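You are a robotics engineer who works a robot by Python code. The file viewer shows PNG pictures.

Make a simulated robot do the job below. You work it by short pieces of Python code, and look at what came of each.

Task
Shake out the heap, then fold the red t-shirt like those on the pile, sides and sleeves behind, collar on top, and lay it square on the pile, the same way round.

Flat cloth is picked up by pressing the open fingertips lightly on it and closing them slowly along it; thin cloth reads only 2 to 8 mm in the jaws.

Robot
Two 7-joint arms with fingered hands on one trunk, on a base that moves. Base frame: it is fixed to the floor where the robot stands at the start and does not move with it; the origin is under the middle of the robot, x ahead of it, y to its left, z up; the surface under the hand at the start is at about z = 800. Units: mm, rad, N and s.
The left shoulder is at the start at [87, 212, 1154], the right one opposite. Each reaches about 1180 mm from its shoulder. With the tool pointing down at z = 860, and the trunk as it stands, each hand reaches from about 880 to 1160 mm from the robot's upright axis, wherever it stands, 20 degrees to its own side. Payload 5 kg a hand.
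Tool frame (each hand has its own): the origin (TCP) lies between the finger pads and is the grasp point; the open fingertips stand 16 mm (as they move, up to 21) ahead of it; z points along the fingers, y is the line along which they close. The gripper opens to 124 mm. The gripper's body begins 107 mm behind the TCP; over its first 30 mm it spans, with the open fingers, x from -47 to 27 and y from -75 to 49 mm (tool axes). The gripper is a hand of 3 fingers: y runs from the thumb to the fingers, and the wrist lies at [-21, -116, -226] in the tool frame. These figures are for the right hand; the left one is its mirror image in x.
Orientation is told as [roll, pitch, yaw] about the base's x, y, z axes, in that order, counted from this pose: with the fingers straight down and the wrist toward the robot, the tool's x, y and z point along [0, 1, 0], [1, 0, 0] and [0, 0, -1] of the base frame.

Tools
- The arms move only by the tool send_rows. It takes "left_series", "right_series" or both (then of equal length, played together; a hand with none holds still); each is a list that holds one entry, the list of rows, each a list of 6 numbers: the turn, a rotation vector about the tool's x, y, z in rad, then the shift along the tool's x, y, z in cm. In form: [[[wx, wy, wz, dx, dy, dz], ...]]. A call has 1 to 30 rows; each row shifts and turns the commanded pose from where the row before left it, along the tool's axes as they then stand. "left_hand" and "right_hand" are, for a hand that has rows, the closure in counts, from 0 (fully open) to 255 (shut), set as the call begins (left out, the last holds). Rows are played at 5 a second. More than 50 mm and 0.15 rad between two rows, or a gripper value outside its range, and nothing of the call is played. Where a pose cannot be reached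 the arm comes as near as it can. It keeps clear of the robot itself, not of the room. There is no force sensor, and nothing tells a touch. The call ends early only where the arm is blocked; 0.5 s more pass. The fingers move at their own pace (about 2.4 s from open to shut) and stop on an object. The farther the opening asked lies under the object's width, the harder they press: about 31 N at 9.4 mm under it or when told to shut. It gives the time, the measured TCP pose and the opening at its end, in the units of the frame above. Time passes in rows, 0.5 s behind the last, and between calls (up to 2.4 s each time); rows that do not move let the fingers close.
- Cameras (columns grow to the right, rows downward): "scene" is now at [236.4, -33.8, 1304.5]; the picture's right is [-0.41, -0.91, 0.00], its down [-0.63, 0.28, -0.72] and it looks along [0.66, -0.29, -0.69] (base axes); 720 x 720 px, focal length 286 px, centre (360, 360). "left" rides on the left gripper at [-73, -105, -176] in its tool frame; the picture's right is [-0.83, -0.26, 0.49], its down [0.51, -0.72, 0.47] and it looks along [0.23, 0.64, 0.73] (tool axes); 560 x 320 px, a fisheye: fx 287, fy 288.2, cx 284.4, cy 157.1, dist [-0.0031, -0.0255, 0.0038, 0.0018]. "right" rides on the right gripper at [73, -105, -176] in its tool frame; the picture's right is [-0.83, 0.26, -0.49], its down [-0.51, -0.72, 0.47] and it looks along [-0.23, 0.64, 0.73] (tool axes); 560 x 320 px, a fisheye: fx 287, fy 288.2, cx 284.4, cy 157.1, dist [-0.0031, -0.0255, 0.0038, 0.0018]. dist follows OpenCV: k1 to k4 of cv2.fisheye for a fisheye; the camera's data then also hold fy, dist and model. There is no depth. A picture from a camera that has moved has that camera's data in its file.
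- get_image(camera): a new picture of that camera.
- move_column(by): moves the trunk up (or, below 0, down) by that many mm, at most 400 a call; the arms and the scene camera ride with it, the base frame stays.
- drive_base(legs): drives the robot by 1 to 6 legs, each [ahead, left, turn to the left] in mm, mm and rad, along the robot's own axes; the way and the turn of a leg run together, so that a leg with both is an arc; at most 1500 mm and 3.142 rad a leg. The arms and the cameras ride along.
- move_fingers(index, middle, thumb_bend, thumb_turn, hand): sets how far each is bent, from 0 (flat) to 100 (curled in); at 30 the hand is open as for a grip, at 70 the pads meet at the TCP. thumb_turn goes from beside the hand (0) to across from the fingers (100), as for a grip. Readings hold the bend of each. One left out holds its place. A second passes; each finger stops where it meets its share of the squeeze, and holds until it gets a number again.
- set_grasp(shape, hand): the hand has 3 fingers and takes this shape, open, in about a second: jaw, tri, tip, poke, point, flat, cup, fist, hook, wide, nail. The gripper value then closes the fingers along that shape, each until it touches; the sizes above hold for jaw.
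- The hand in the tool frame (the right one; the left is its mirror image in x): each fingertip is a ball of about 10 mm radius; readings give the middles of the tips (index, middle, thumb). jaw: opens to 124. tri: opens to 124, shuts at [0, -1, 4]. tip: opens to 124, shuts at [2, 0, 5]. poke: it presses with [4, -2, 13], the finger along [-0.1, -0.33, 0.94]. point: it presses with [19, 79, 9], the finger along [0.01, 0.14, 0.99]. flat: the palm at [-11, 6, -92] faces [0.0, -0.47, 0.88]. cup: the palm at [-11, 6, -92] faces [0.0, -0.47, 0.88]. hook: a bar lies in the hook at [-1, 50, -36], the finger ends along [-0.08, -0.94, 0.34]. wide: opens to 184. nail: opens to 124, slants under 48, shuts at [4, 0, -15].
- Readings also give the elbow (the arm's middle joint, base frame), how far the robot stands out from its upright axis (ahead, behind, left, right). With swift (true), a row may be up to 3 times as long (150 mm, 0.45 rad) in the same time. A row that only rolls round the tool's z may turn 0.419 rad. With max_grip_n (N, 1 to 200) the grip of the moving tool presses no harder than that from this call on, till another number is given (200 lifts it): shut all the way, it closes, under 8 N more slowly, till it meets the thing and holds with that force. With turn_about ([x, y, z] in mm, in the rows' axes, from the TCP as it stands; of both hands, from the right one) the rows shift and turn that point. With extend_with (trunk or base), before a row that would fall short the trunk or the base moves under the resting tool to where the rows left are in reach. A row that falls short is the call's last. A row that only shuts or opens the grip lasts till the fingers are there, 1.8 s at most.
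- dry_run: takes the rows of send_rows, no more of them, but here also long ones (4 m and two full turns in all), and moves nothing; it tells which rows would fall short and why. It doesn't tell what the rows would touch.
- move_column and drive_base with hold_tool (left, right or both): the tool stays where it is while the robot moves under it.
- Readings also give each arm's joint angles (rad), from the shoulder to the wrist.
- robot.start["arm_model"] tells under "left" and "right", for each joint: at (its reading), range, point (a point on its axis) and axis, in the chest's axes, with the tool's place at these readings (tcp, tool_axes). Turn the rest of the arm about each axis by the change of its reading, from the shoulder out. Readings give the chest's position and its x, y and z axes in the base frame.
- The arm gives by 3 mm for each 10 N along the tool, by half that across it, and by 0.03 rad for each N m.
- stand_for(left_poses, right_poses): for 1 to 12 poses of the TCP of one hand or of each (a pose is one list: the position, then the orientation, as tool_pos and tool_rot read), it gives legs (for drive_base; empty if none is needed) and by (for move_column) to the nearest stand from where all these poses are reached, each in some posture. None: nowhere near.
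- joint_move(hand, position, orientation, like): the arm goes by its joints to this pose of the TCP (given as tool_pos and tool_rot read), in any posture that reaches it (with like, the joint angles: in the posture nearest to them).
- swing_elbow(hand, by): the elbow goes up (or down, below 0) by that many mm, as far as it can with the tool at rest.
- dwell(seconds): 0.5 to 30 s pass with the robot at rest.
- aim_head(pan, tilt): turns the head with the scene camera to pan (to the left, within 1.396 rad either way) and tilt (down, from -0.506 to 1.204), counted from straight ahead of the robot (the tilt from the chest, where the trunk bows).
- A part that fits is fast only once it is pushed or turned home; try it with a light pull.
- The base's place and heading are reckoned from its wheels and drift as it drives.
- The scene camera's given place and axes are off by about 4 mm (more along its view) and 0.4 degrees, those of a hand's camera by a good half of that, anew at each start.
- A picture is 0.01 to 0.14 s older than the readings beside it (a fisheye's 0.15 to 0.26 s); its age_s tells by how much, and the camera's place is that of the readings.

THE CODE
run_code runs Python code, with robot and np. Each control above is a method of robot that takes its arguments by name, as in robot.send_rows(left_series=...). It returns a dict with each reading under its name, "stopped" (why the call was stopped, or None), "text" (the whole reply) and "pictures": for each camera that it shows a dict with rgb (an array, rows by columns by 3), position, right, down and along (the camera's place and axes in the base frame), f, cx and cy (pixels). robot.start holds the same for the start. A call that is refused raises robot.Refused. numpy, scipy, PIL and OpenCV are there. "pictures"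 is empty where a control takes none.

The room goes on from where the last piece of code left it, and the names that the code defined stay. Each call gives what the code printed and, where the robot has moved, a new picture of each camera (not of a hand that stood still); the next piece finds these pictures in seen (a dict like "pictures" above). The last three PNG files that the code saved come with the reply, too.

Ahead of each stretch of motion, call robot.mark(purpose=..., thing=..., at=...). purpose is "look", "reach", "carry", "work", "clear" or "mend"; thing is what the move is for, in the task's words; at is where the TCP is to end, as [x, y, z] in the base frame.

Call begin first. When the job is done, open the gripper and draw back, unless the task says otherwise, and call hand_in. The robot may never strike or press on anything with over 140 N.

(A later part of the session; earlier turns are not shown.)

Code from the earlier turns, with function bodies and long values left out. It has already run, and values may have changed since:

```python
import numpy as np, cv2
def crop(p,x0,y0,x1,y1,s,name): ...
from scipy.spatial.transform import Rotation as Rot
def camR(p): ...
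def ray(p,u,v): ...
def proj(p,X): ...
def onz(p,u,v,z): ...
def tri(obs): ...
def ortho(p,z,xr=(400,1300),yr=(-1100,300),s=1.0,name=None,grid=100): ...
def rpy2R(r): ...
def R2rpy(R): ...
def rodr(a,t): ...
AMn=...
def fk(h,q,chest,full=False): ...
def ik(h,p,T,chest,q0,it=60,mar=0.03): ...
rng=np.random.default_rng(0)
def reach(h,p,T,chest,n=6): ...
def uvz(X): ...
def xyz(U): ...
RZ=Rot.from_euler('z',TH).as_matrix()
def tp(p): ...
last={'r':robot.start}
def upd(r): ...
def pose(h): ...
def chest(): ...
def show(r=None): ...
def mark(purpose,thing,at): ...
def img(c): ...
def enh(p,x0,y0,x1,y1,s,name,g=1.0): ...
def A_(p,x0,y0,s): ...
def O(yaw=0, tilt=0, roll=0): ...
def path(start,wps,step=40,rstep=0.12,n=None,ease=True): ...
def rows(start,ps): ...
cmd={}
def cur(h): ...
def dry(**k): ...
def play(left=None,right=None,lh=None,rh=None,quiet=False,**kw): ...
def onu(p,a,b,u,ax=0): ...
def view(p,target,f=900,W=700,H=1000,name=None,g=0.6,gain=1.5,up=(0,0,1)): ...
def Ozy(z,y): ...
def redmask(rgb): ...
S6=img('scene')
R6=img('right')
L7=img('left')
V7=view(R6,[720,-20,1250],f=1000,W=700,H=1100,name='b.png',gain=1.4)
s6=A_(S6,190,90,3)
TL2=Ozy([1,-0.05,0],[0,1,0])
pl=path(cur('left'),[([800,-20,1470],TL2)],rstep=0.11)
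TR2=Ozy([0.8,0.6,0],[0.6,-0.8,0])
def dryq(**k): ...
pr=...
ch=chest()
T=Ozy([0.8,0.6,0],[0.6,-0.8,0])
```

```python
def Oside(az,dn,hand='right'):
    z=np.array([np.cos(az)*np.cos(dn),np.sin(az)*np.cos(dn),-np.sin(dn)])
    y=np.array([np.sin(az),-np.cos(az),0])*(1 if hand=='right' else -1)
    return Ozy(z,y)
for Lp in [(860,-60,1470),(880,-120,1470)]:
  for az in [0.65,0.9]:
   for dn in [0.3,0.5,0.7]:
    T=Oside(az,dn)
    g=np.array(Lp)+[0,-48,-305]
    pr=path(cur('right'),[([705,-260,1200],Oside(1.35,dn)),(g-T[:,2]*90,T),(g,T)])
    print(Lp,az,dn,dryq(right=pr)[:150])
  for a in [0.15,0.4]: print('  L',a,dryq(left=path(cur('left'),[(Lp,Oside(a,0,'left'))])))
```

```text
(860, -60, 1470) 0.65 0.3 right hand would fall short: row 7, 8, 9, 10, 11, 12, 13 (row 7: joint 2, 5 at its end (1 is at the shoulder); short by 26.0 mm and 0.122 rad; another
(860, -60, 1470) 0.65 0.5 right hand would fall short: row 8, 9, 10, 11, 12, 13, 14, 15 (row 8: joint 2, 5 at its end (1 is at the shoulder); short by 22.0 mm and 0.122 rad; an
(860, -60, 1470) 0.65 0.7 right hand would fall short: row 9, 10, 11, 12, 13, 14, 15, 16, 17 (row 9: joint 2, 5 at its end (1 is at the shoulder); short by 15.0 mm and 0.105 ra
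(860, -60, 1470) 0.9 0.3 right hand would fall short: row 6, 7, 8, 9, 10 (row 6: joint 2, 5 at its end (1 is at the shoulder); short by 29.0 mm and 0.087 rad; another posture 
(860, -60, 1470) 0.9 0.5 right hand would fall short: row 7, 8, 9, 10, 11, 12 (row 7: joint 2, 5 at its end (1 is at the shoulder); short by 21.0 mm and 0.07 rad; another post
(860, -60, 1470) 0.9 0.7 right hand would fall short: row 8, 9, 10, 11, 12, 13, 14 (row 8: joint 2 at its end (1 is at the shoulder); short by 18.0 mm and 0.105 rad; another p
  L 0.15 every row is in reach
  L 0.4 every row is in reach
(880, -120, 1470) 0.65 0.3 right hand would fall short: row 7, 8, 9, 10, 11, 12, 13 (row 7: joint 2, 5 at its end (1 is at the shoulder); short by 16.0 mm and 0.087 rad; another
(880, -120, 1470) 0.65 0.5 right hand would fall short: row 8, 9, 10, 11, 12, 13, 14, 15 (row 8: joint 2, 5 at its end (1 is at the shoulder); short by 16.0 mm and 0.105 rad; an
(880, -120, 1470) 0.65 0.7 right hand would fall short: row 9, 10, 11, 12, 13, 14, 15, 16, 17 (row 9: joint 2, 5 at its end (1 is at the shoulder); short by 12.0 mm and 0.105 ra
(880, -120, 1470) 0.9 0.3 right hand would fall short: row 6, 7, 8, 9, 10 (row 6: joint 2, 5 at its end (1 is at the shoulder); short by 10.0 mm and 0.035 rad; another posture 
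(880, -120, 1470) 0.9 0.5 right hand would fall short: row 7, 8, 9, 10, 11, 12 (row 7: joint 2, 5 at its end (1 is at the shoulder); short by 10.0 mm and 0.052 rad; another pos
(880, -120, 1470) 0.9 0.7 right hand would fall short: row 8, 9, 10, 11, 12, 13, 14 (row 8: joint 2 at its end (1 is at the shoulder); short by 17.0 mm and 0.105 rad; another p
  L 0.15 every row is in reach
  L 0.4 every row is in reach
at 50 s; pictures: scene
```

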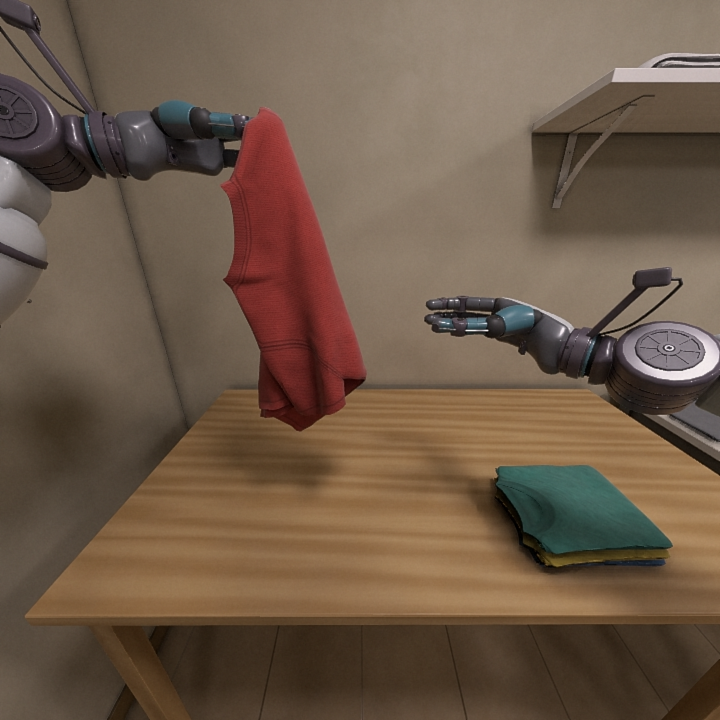

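```python
def sols(h,p,T,ch=None,n=60):
    ch=ch or chest();out=[]
    for i in range(n):
        m=AMn[h];q0=m['rg'][:,0]+rng.random(7)*(m['rg'][:,1]-m['rg'][:,0])
        q,e,pts=ik(h,np.array(p,float),T,ch,q0)
        if e<3e-3 and not any(np.abs(q-o[0]).max()<0.2 for o in out): out.append((q,pts[3]))
    return sorted(out,key=lambda o:(o[0][5]>0,o[0][0]))
for az,dn in [(0.9,0.3),(0.9,0.6)]:
    print(az,dn)
    for q,e in sols('right',[860,-130,1165],Oside(az,dn)):
        if q[5]<0: print(q.round(2),e.round())
print('lay-down end')
for h,v in [('right',-250),('left',110)]:
  for q,e in sols(h,[620,v,830],O(0.0,0.4)):
    if q[5]<0: print(h,q.round(2),e.round())
```

```text
0.9 0.3
[-1.11  2.4   1.83  2.05  0.39 -1.13  2.61] [ 475. -636. 1122.]
[-0.7   2.39  1.35  2.05  0.4  -1.01  2.94] [ 461. -638. 1255.]
[-0.33  2.54  0.88  2.05  0.35 -0.88 -2.94] [ 436. -587. 1389.]
[ 1.26 -0.37  0.01  2.05 -0.06 -1.43  1.11] [ 416. -164.  830.]
[ 1.38  0.21 -0.41  2.05  0.18 -1.39  1.76] [ 464. -425.  849.]
[ 1.5   0.43 -0.62  2.05  0.27 -1.33  2.02] [ 475. -517.  910.]
[ 2.15  0.76 -1.44  2.05  0.39 -1.1   2.7 ] [ 472. -642. 1159.]
[ 2.36  0.76 -1.69  2.05  0.4  -1.04  2.87] [ 465. -642. 1227.]
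[ 2.81  0.61 -2.25  2.05  0.35 -0.88 -2.94] [ 436. -588. 1389.]
0.9 0.6
[-1.12  2.49  1.99  1.97  0.65 -1.38  2.23] [ 501. -602. 1119.]
[-0.93  2.44  1.76  1.97  0.71 -1.27  2.36] [ 489. -618. 1186.]
[-0.33  2.54  1.02  1.97  0.82 -0.91  2.78] [ 435. -585. 1392.]
[ 1.4  -0.37 -0.01  1.97 -0.21 -1.7   0.99] [ 458. -166.  876.]
[ 1.51  0.17 -0.42  1.97  0.23 -1.69  1.58] [ 506. -403.  900.]
[ 1.83  0.56 -0.91  1.97  0.55 -1.49  2.07] [ 510. -566. 1045.]
[ 2.12  0.68 -1.27  1.97  0.68 -1.32  2.3 ] [ 495. -612. 1154.]
[ 2.52  0.7  -1.76  1.97  0.79 -1.1   2.57] [ 466. -618. 1290.]
lay-down end
at 50 s; pictures: none, as the robot has not moved
```

```python
ch=chest();q0=np.array(last['r']['right_joint angles'])
TRg=Oside(0.8,0.5)
pre=np.array([790,-260,1210.])
for like in [[2.15,0.75,-1.35,1.97,0.6,-1.2,2.4],[-0.8,2.35,1.6,1.97,0.6,-1.2,2.4]]:
    q1,e,pts=ik('right',pre,TRg,ch,like);print(q1.round(2),e,pts[3].round())
    for s in np.linspace(0,1,7):
        p,T,pts,_=fk('right',q0+s*(q1-q0),ch,True);print('  ',p.round(),pts[3].round(),pts[5].round())
```

```text
[ 2.2   0.99 -1.28  2.2   0.74 -1.29  2.41] 2.622471545960243e-06 [ 389. -719. 1180.]
   [ 705. -250. 1222.] [ 258. -780. 1241.] [ 558. -456. 1200.]
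   [ 677. -328. 1217.] [ 176. -803. 1227.] [ 528. -534. 1221.]
   [ 663. -377. 1184.] [ 136. -813. 1168.] [ 508. -577. 1215.]
   [ 674. -381. 1143.] [ 155. -808. 1102.] [ 515. -571. 1203.]
   [ 707. -345. 1120.] [ 225. -790. 1068.] [ 542. -516. 1211.]
   [ 752. -295. 1138.] [ 317. -760. 1092.] [ 565. -427. 1248.]
   [ 790. -260. 1210.] [ 389. -719. 1180.] [ 562. -329. 1299.]
[-0.78  2.13  1.68  2.2   0.76 -1.23  2.48] 0.000994571473383593 [ 377. -723. 1218.]
   [ 705. -250. 1222.] [ 258. -780. 1241.] [ 558. -456. 1200.]
   [ 664. -200. 1205.] [ 278. -772. 1243.] [ 563. -433. 1218.]
   [ 645. -176. 1173.] [ 299. -763. 1243.] [ 566. -410. 1236.]
   [ 655. -175. 1142.] [ 319. -754. 1241.] [ 567. -387. 1252.]
   [ 692. -191. 1131.] [ 339. -744. 1235.] [ 567. -365. 1268.]
   [ 743. -220. 1153.] [ 359. -734. 1228.] [ 565. -346. 1284.]
   [ 790. -260. 1210.] [ 377. -723. 1218.] [ 562. -329. 1299.]
at 50 s; pictures: none, as the robot has not moved
```

```python
def jmove(h,p,T,like):
    q1,e,pts=ik(h,np.array(p,float),T,chest(),like)
    r=upd(robot.joint_move(hand=h,position=[float(x) for x in RZ@np.array(p,float)],orientation=[float(x) for x in R2rpy(RZ@T)],like=[float(x) for x in q1]))
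    cmd.pop(h,None)
    if np.linalg.norm(pose(h)[0]-p)<4: cmd[h]=(np.array(p,float),T)
    show();return r
mark('reach','red t-shirt other shoulder',[770,-235,1180])
jmove('right',[770,-235,1180],TRg,[2.15,0.85,-1.3,2.1,0.7,-1.25,2.4])
pl=path(cur('left'),[([860,-50,1490],Oside(0.2,0,'left'))],rstep=0.115)
t=dryq(left=pl);print(t)
if 'every row' in t:
    mark('work','red t-shirt',[860,-50,1490])
    play(left=pl)
```

```text
t 59.5 stopped None base [-9.8, -122.9, -0.25] trunk [-346.0, 217.0]
left [ 726.1   -5.5 1459.5] [-1.571 -0.003 -0.251] w 0.0 elbow [ 438.  434. 1112.] q [1.922, 0.855, -0.583, 1.744, 2.023, -0.885, 1.255]
right [ 770.6 -234.6 1180.4] [ 1.074  0.    -0.768] w 75.5 elbow [ 406. -707. 1147.] q [2.073, 0.951, -1.197, 2.271, 0.651, -1.374, 2.443]
every row is in reach
t 65.3 stopped None base [-9.7, -122.9, -0.25] trunk [-346.0, 217.0]
left [ 859.   -49.8 1489.2] [-1.571 -0.002  1.77 ] w 0.0 elbow [ 587.   77. 1137.] q [2.053, 0.031, -0.703, 1.569, -0.723, -2.011, 2.147]
right [ 770.4 -233.8 1180.5] [ 1.074 -0.002 -0.768] w 75.5 elbow [ 406. -707. 1146.] q [2.075, 0.949, -1.196, 2.271, 0.654, -1.375, 2.442]
at 65 s; pictures: scene, right, left
```

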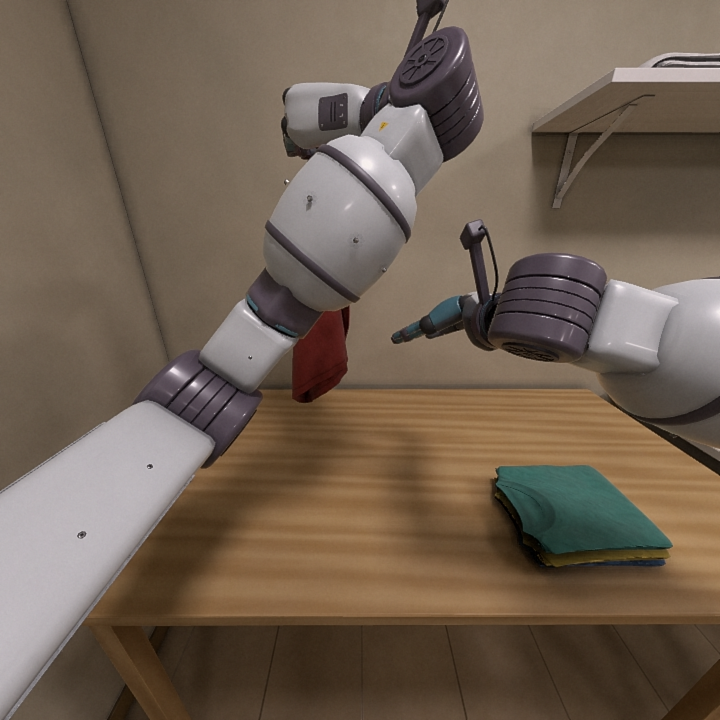

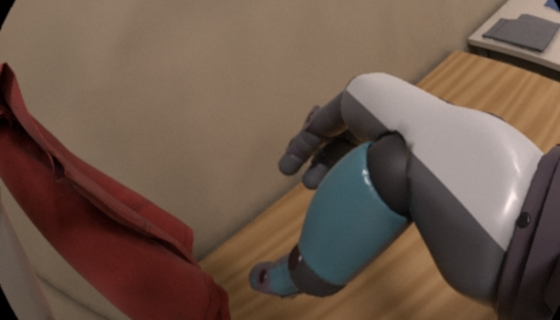

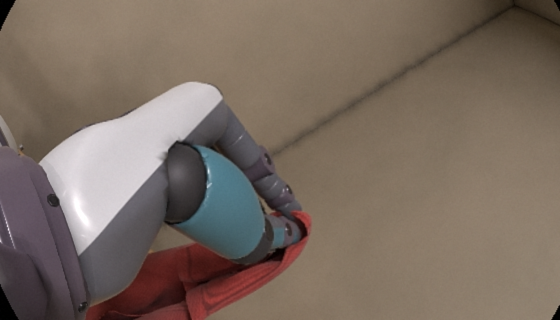

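```python
S7=img('scene');R7=img('right')
V9=view(S7,[840,-90,1230],f=1400,W=600,H=1100,name='a.png',gain=1.4)
V10=view(R7,[840,-90,1230],f=900,W=800,H=1100,name='b.png',gain=1.4)
```

```text
at 67 s; pictures: a.png, b.png
```

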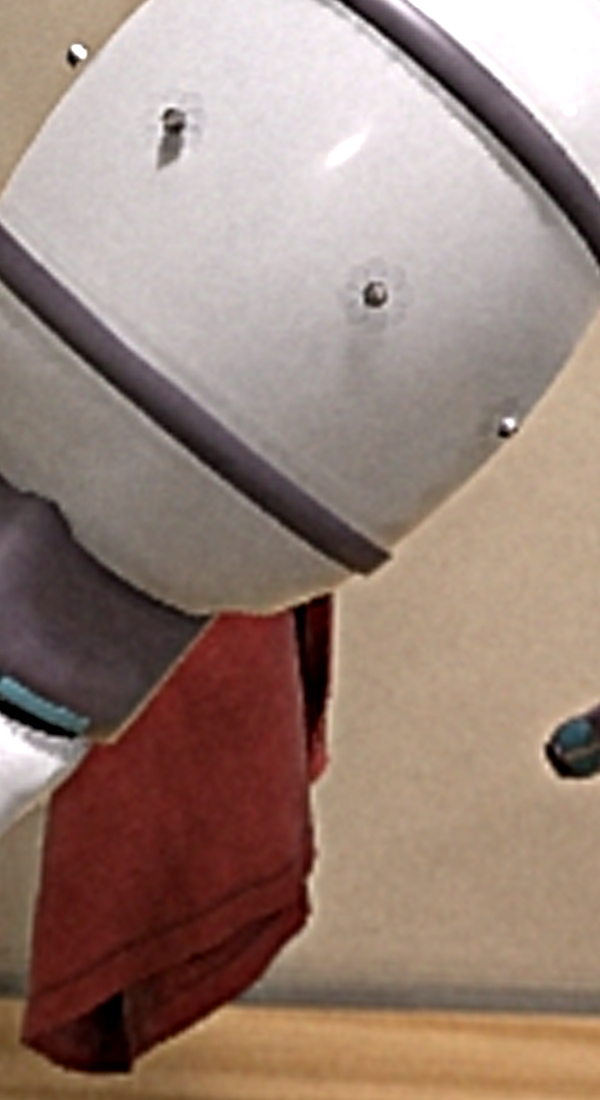

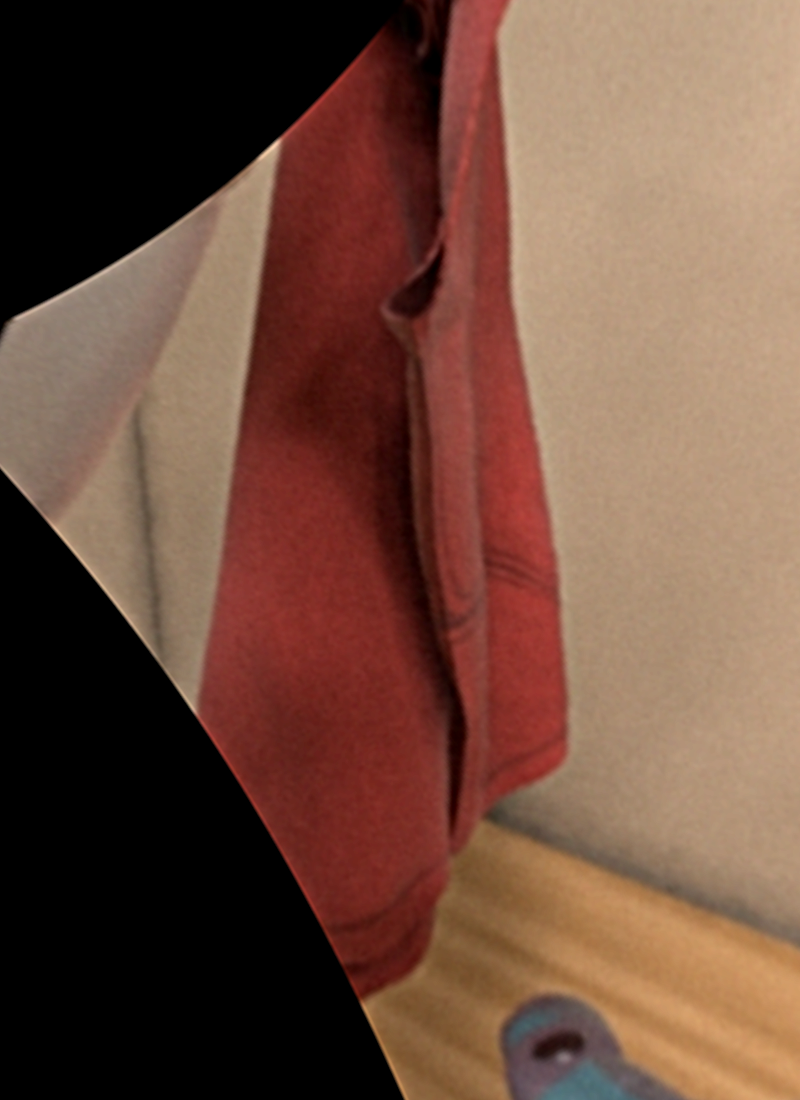

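```python
print(R7['position'],onu(V10,445,628,854).round(),onz(V10,445,628,1210).round(),onz(V10,385,312,1313).round())
TRg=Oside(0.7,0.45)
pr=path(cur('right'),[([800,-150,1205],TRg)],step=25)
t=dryq(right=pr);print(t)
if 'every row' in t:
    mark('reach','red t-shirt other shoulder',[800,-150,1205])
    play(right=pr,rh=130)
    R8=img('right');V11=view(R8,[850,-100,1230],f=900,W=800,H=1000,name='b.png',gain=1.5)
```

```text
[ 611.5060043 -249.0450897 1327.5      ] [ 854.  -99. 1199.] [ 834. -112. 1210.] [ 761. -141. 1313.]
right hand would fall short: row 3, 4, 5 (row 3: the arm would meet the other arm; short by 14.0 mm and 0.017 rad; the last pose is in reach with the trunk moved by 100.0 mm; with extend_with the robot looks for a place
at 67 s; pictures: scene
```

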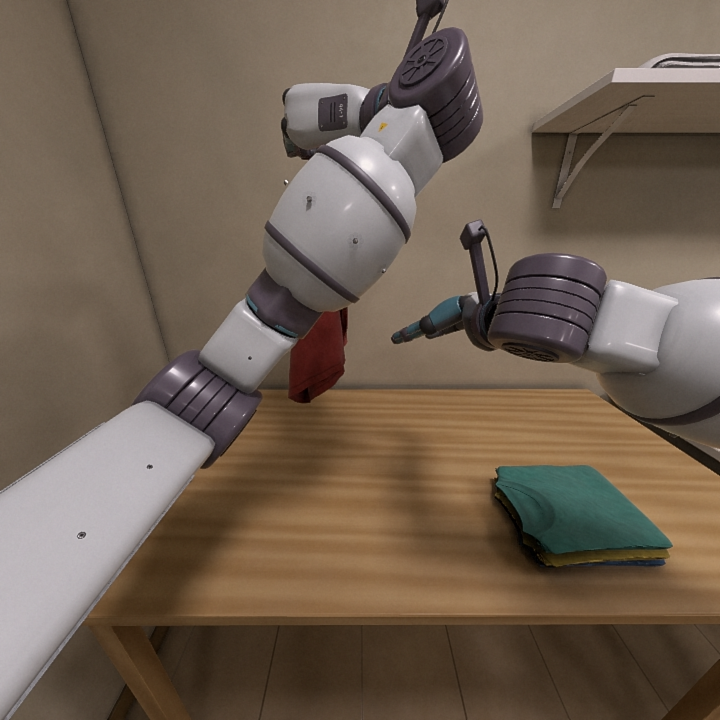

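```python
rel=np.array([-45,28,-280.])
for laz in [-0.05,-0.25]:
  for raz,dn in [(0.55,0.25),(0.55,0.45),(0.7,0.2)]:
    Lp=np.array([880,-70,1490.])
    sh=Lp+Rot.from_euler('z',laz+1.823).apply(rel)
    T=Oside(raz,dn);g=sh+[25,10,-20]
    pr=path(cur('right'),[(g-np.array([np.cos(raz-0.15),np.sin(raz-0.15),0])*80,T),(g,T)],step=25)
    pl=path(cur('left'),[(Lp,Oside(laz,0,'left'))],n=4);pl=pl+[pl[-1]]*(len(pr)-4)
    print(laz,raz,dn,sh.round(),dryq(right=pr,left=pl)[:130])
```

```text
-0.05 0.55 0.25 [ 862. -120. 1210.] right hand would fall short: row 4, 5, 6, 7, 8, 9 (row 4: the arm would meet the other arm; short by 22.0 mm and 0.07 rad; the las
-0.05 0.55 0.45 [ 862. -120. 1210.] right hand would fall short: row 3, 4, 5, 6, 7, 8, 9 (row 3: the arm would meet the other arm; short by 18.0 mm and 0.035 rad; the
-0.05 0.7 0.2 [ 862. -120. 1210.] right hand would fall short: row 6, 7, 8, 9 (row 6: the arm would meet the other arm; short by 15.0 mm and 0.0 rad; the last pose 
-0.25 0.55 0.25 [ 852. -115. 1210.] right hand would fall short: row 5, 6, 7, 8, 9 (row 5: the arm would meet the other arm; short by 10.0 mm and 0.035 rad; the last 
-0.25 0.55 0.45 [ 852. -115. 1210.] right hand would fall short: row 4, 5, 6, 7, 8, 9 (row 4: the arm would meet the other arm; short by 15.0 mm and 0.035 rad; the la
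-0.25 0.7 0.2 [ 852. -115. 1210.] every row is in reach
at 67 s; pictures: scene
```

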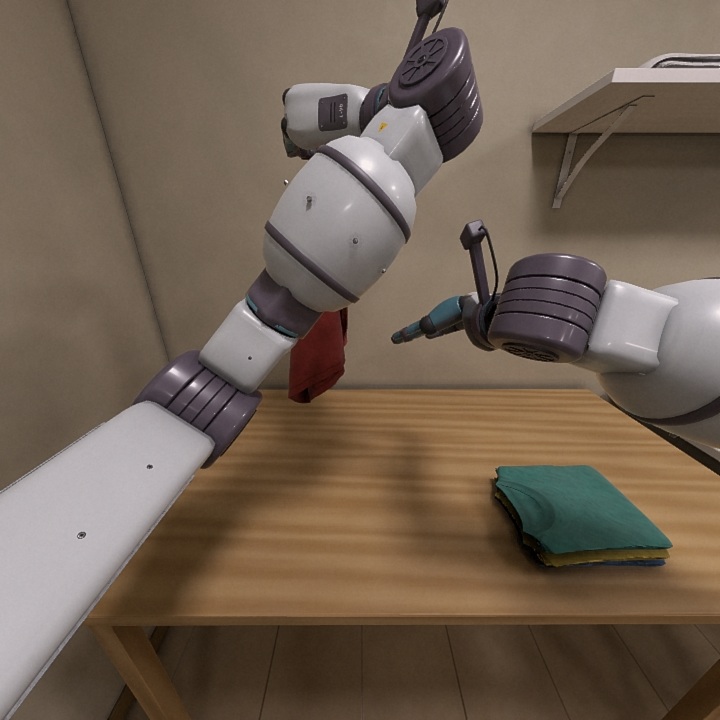

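```python
for Lp,laz in [((880,-60,1330),0.0),((900,-40,1330),-0.15),((900,20,1330),-0.1)]:
  Lp=np.array(Lp,float)
  print(Lp,laz,[ (q.round(1).tolist(),e.round().tolist()) for q,e in sols('left',Lp,Oside(laz,0,'left'),n=25) if q[5]<0 and q[0]>1][:6])
  for raz,dn in [(0.55,0.2),(0.7,0.2)]:
    sh=Lp+Rot.from_euler('z',laz+1.823).apply(rel)
    T=Oside(raz,dn);g=sh+[25,10,-20]
    pre=g-np.array([np.cos(raz-0.15),np.sin(raz-0.15),0])*85
    pr=path(cur('right'),[([780,-230,1040],T),(pre,T)],n=10);pr+=path(pr[-1],[(g,T)],n=4)
    pl=path(cur('left'),[(Lp,Oside(laz,0,'left'))],n=8);pl=pl+[pl[-1]]*(len(pr)-8)
    print('   ',raz,dn,sh.round(),dryq(right=pr,left=pl)[:130])
```

```text
[ 880.  -60. 1330.] 0.0 [([1.5, -0.4, -0.3, 1.8, -1.1, -1.4, 1.9], [480.0, -90.0, 910.0]), ([2.7, 0.4, -1.9, 1.8, 0.6, -1.9, -2.9], [503.0, 234.0, 1383.0])]
    0.55 0.2 [ 864. -111. 1050.] right hand would fall short: row 10, 11, 12, 13, 14 (row 10: the arm would meet the other arm; short by 16.0 mm and 0.0 rad; anoth
    0.7 0.2 [ 864. -111. 1050.] right hand would fall short: row 12, 13, 14 (row 12: the arm would meet the other arm; short by 10.0 mm and 0.0 rad; another postu
[ 900.  -40. 1330.] -0.15 [([1.5, -0.1, -0.3, 1.9, -0.8, -1.5, 1.9], [513.0, 5.0, 910.0]), ([2.1, 0.5, -1.1, 1.9, -0.1, -1.9, 2.7], [551.0, 272.0, 1134.0]), ([2.7, 0.5, -1.9, 1.9, 0.5, -1.7, -3.0], [490.0, 285.0, 1367.0]), ([2.9, 0.4, -2.2, 1.9, 0.7, -1.6, -2.7], [448.0, 239.0, 1457.0])]
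    0.55 0.2 [ 877.  -88. 1050.] right hand would fall short: row 11, 12, 13, 14 (row 11: the arm would meet the other arm; short by 18.0 mm and 0.0 rad; another p
    0.7 0.2 [ 877.  -88. 1050.] every row is in reach
[ 900.   20. 1330.] -0.1 [([1.5, -0.4, -0.1, 1.9, -0.9, -1.2, 1.7], [480.0, -85.0, 906.0]), ([1.9, 0.5, -1.0, 1.9, -0.2, -1.8, 2.6], [539.0, 287.0, 1082.0]), ([2.7, 0.6, -1.9, 1.9, 0.5, -1.7, -3.0], [469.0, 321.0, 1367.0]), ([2.9, 0.5, -2.2, 1.9, 0.6, -1.6, -2.8], [437.0, 283.0, 1443.0])]
    0.55 0.2 [ 879.  -29. 1050.] right hand would fall short: row 10, 11, 12, 13, 14 (row 10: the arm would meet the other arm; short by 18.0 mm and 0.0 rad; anoth
    0.7 0.2 [ 879.  -29. 1050.] every row is in reach
at 67 s; pictures: scene
```

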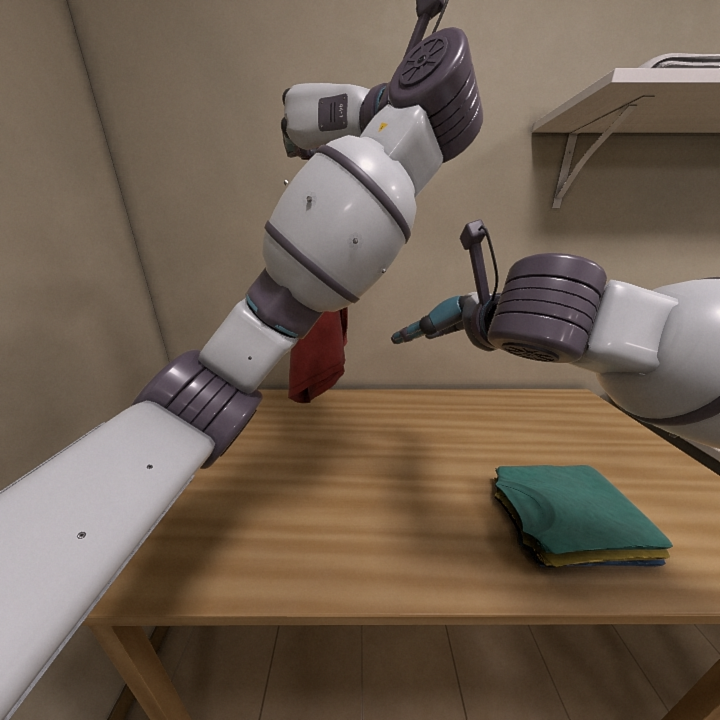

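```python
for raz in [0.8,0.9,1.0]:
  for dn in [0.0,0.15]:
    sh=np.array([850,-101,1202.])
    T=Oside(raz,dn);g=sh+[24,10,-25]
    pre=g-np.array([np.cos(raz-0.2),np.sin(raz-0.2),0])*75
    pr=path(cur('right'),[(pre,T)],n=6);pr+=path(pr[-1],[(g,T)],n=4)
    print('   ',raz,dn,dryq(right=pr)[:130])
```

```text
0.8 0.0 every row is in reach
    0.8 0.15 right hand would fall short: row 8, 9, 10 (row 8: the arm would meet the other arm; short by 16.0 mm and 0.0 rad; the last pose is
    0.9 0.0 every row is in reach
    0.9 0.15 right hand would fall short: row 9, 10 (row 9: the arm would meet the other arm; short by 4.0 mm and 0.0 rad; the last pose is in 
    1.0 0.0 every row is in reach
    1.0 0.15 every row is in reach
at 67 s; pictures: scene
```

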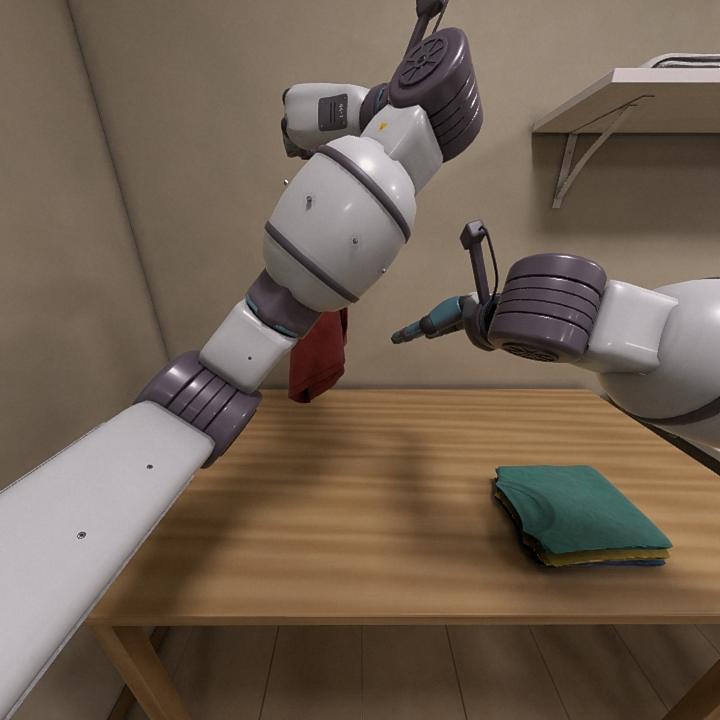

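```python
R7=img('right');V10=view(R7,[840,-90,1230],f=900,W=800,H=1100,name='a.png',gain=1.4)
TRg=Oside(0.85,0.0)
pr=path(cur('right'),[([800,-143,1182],TRg)],n=6)
t=dryq(right=pr);print(t)
if 'every row' in t:
    mark('reach','red t-shirt other shoulder',[800,-143,1182])
    play(right=pr,rh=130)
    R8=img('right');V11=view(R8,[850,-100,1230],f=900,W=800,H=1000,name='b.png',gain=1.5)
```

```text
every row is in reach
t 69.1 stopped None base [-9.7, -122.9, -0.25] trunk [-346.0, 217.0]
left [ 859.7  -50.6 1488.9] [-1.571 -0.002  1.768] w 0.0 elbow [ 587.   77. 1136.] q [2.051, 0.031, -0.703, 1.571, -0.723, -2.011, 2.149]
right [ 799.8 -142.8 1181.9] [ 1.566 -0.004 -0.716] w 61.4 elbow [ 447. -635. 1005.] q [1.689, 0.733, -1.033, 2.231, 0.021, -1.192, 2.731]
at 69 s; pictures: scene, right, a.png, b.png
```

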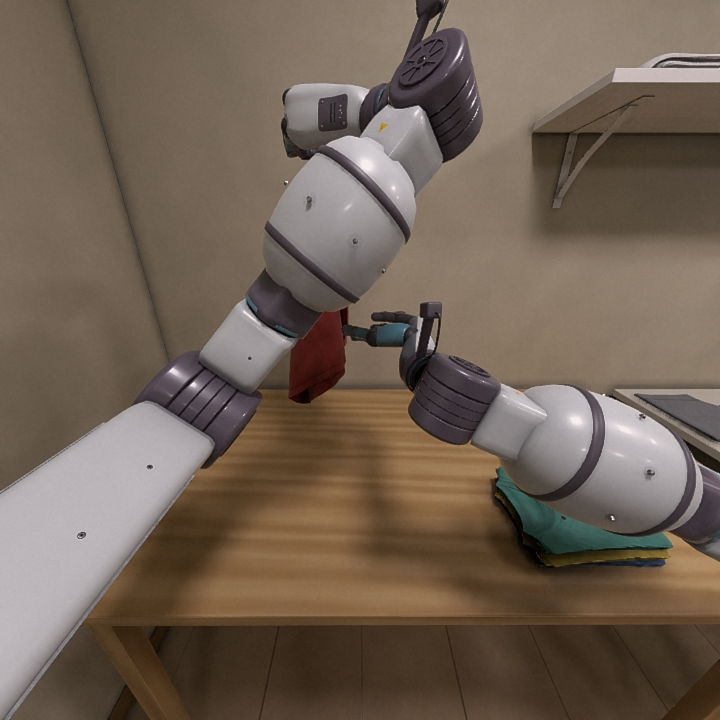

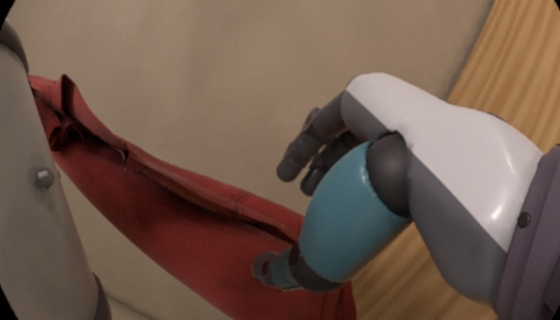

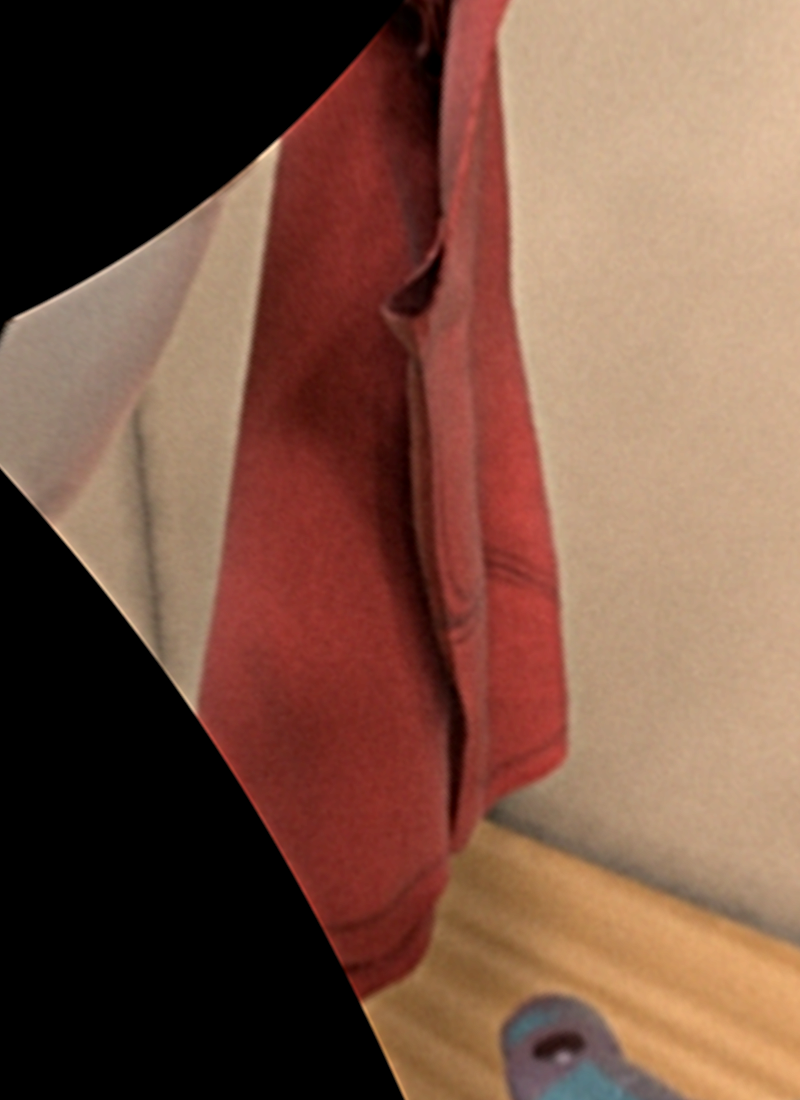

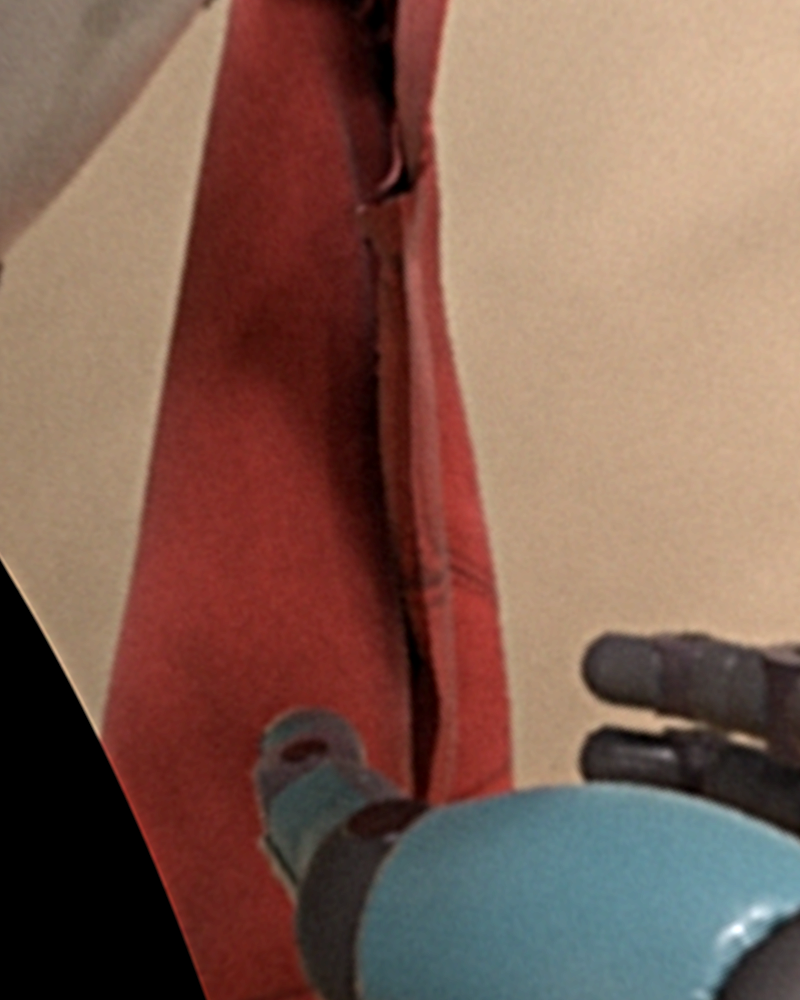

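```python
print('shoulder',tri([(V10,455,632),(V11,428,594)]))
print('collar',tri([(V10,385,312),(V11,360,212)]))
print('seam far',tri([(V10,556,595),(V11,495,590)]),tri([(V10,488,558),(V11,450,563)]))
print('hem',tri([(V10,445,865),(V9,305,865)]))
print(onz(V11,428,594,1205),onu(V11,428,594,850))
V12=view(R8,[850,-100,1200],f=2200,W=700,H=900,name='a.png',gain=1.6)
```

```text
shoulder (array([ 842.8, -111. , 1204.3]), [np.float64(1.0), np.float64(1.0)])
collar (array([ 816.2, -102.7, 1307.2]), [np.float64(1.0), np.float64(1.0)])
seam far (array([ 927.2, -106.1, 1189.2]), [np.float64(0.8), np.float64(0.8)]) (array([ 903.7,  -91.9, 1205.4]), [np.float64(4.8), np.float64(4.8)])
hem (array([ 876.1,  -88.7, 1078.4]), [np.float64(2.3), np.float64(2.3)])
[ 837.33766461 -114.15212315 1205.        ] [ 850.         -109.07903239 1202.29521697]
at 69 s; pictures: a.png
```

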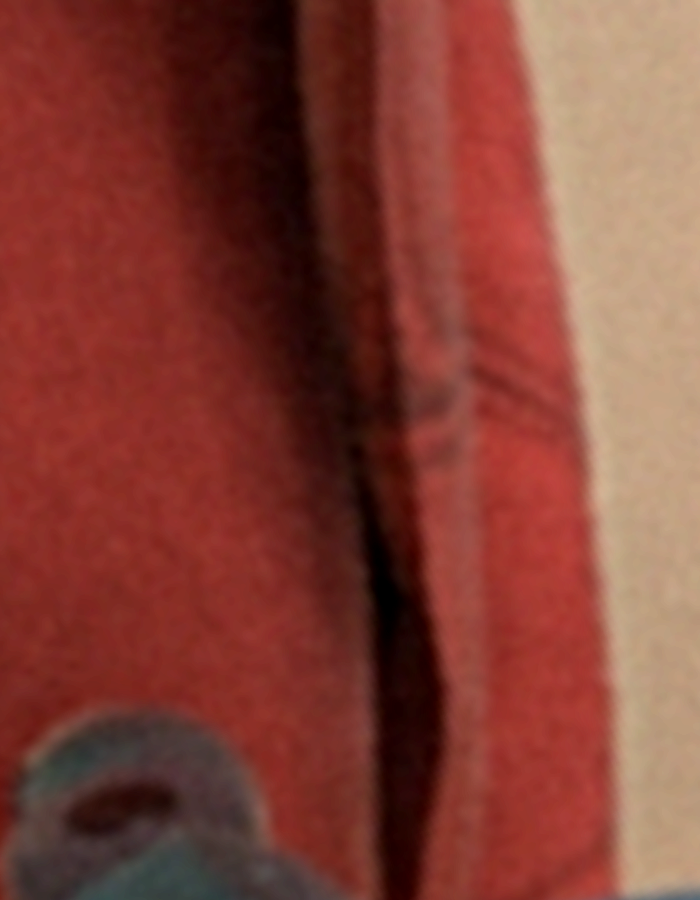

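```python
g=[860,-105,1195]
pr=path(cur('right'),[(g,TRg)],n=5)
t=dryq(right=pr);print(t)
if 'every row' in t:
    mark('reach','red t-shirt other shoulder',g)
    play(right=pr,rh=175,quiet=True)
    R9=img('right');view(R9,[850,-100,1210],f=900,W=700,H=700,name='a.png',gain=1.5)
    play(right=[cur('right')]*3,rh=255)
    R9=img('right');view(R9,[850,-100,1210],f=900,W=700,H=700,name='b.png',gain=1.5)
```

```text
every row is in reach
t 72.7 stopped None base [-9.7, -122.9, -0.25] trunk [-346.0, 217.0]
left [ 859.3  -50.7 1489.1] [-1.571 -0.002  1.768] w 0.0 elbow [ 587.   77. 1136.] q [2.051, 0.031, -0.703, 1.571, -0.723, -2.011, 2.149]
right [ 859.5 -104.2 1195. ] [ 1.565 -0.002 -0.717] w 0.0 elbow [ 483. -568.  975.] q [1.655, 0.562, -0.939, 2.054, 0.012, -1.148, 2.597]
at 73 s; pictures: scene, right, a.png, b.png
```

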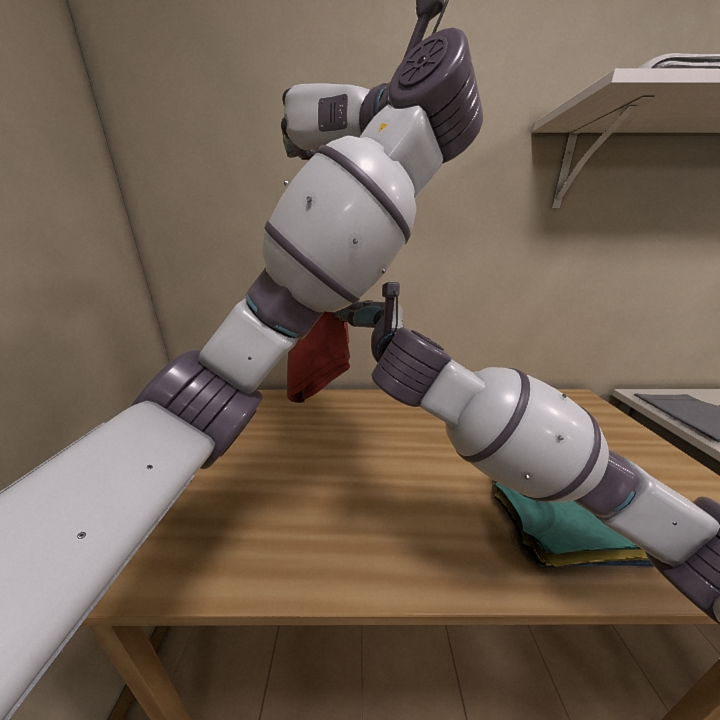

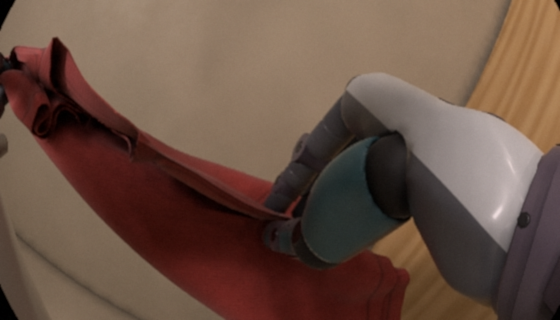

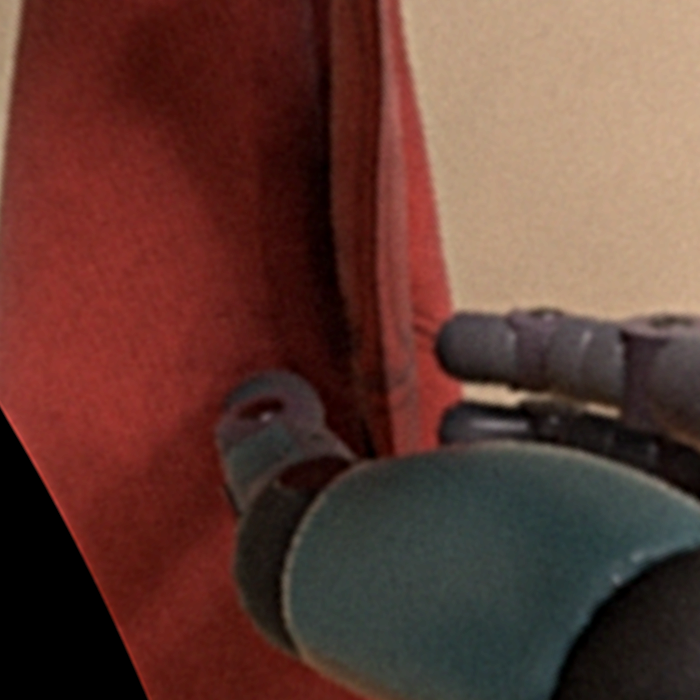

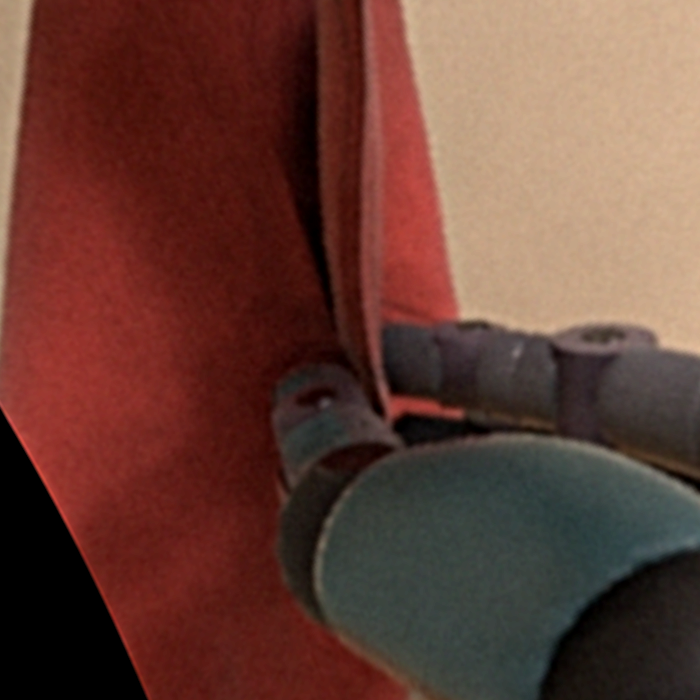

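```python
Lg=np.array([860,55,1390.]);Rg=np.array([860,-255,1390.])
n=20
pl=path(cur('left'),[([865,25,1470],Rot.from_matrix(np.array([cur('left')[1],O(-0.25,0.9)])).mean().as_matrix()),(Lg,O(-0.25,0.9))],n=n)
pr=path(cur('right'),[([860,-180,1265],Rot.from_matrix(np.array([cur('right')[1],O(0.25,0.9)])).mean().as_matrix()),(Rg,O(0.25,0.9))],n=n)
print([int(np.linalg.norm(a[0]-b[0])) for a,b in zip(pl,pr)])
t=dryq(left=pl,right=pr);print(t)
if 'every row' in t:
    mark('work','red t-shirt',Rg)
    play(left=pl,right=pr)
```

```text
[299, 298, 296, 295, 294, 293, 292, 291, 290, 289, 289, 288, 287, 287, 288, 290, 294, 298, 303, 310]
every row is in reach
t 79.2 stopped None base [-9.8, -122.9, -0.25] trunk [-346.0, 217.0]
left [ 859.8   54.1 1389.1] [ 0.    -0.906 -0.248] w 0.0 elbow [ 457.  418. 1140.] q [2.026, 0.819, -0.744, 1.911, 0.702, -1.098, 0.719]
right [ 860.5 -254.7 1390.5] [-0.002 -0.899  0.251] w 0.0 elbow [ 417. -682. 1257.] q [2.428, 0.876, -1.292, 1.899, 0.709, -0.942, 1.045]
at 79 s; pictures: scene, right, left
```

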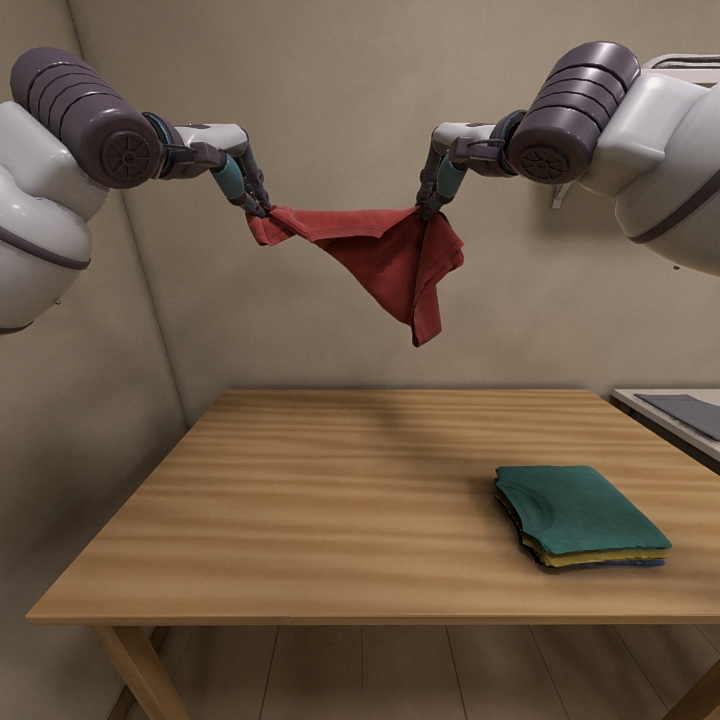

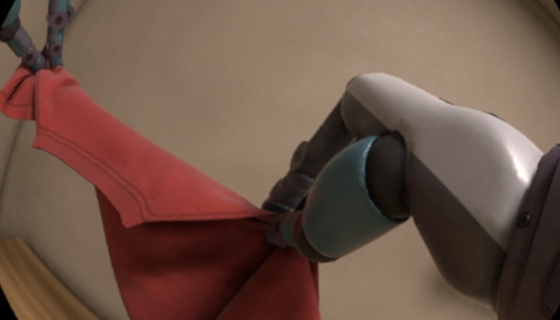

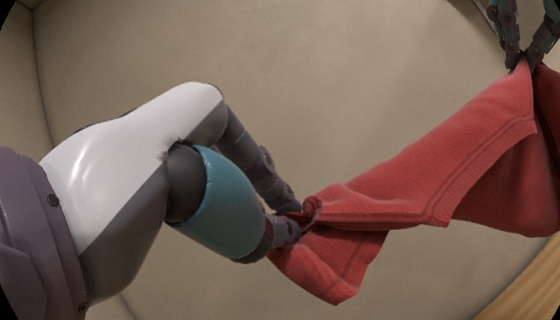

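```python
S8=img('scene');R10=img('right');L8=img('left')
enh(S8,230,170,490,360,4,'a.png',0.8)
enh(R10,180,140,380,320,5,'b.png',0.6)
enh(L8,250,0,560,320,3,'c.png',0.6)
print(last['r']['right_fingertips'],last['r']['right_bend'])
```

```text
[[9.2, 1.8, 5.4], [-14.0, 3.3, 4.7], [-1.1, -12.2, 3.4]] [70.0, 71.0, 70.0, 100.0]
at 81 s; pictures: a.png, b.png, c.png
```

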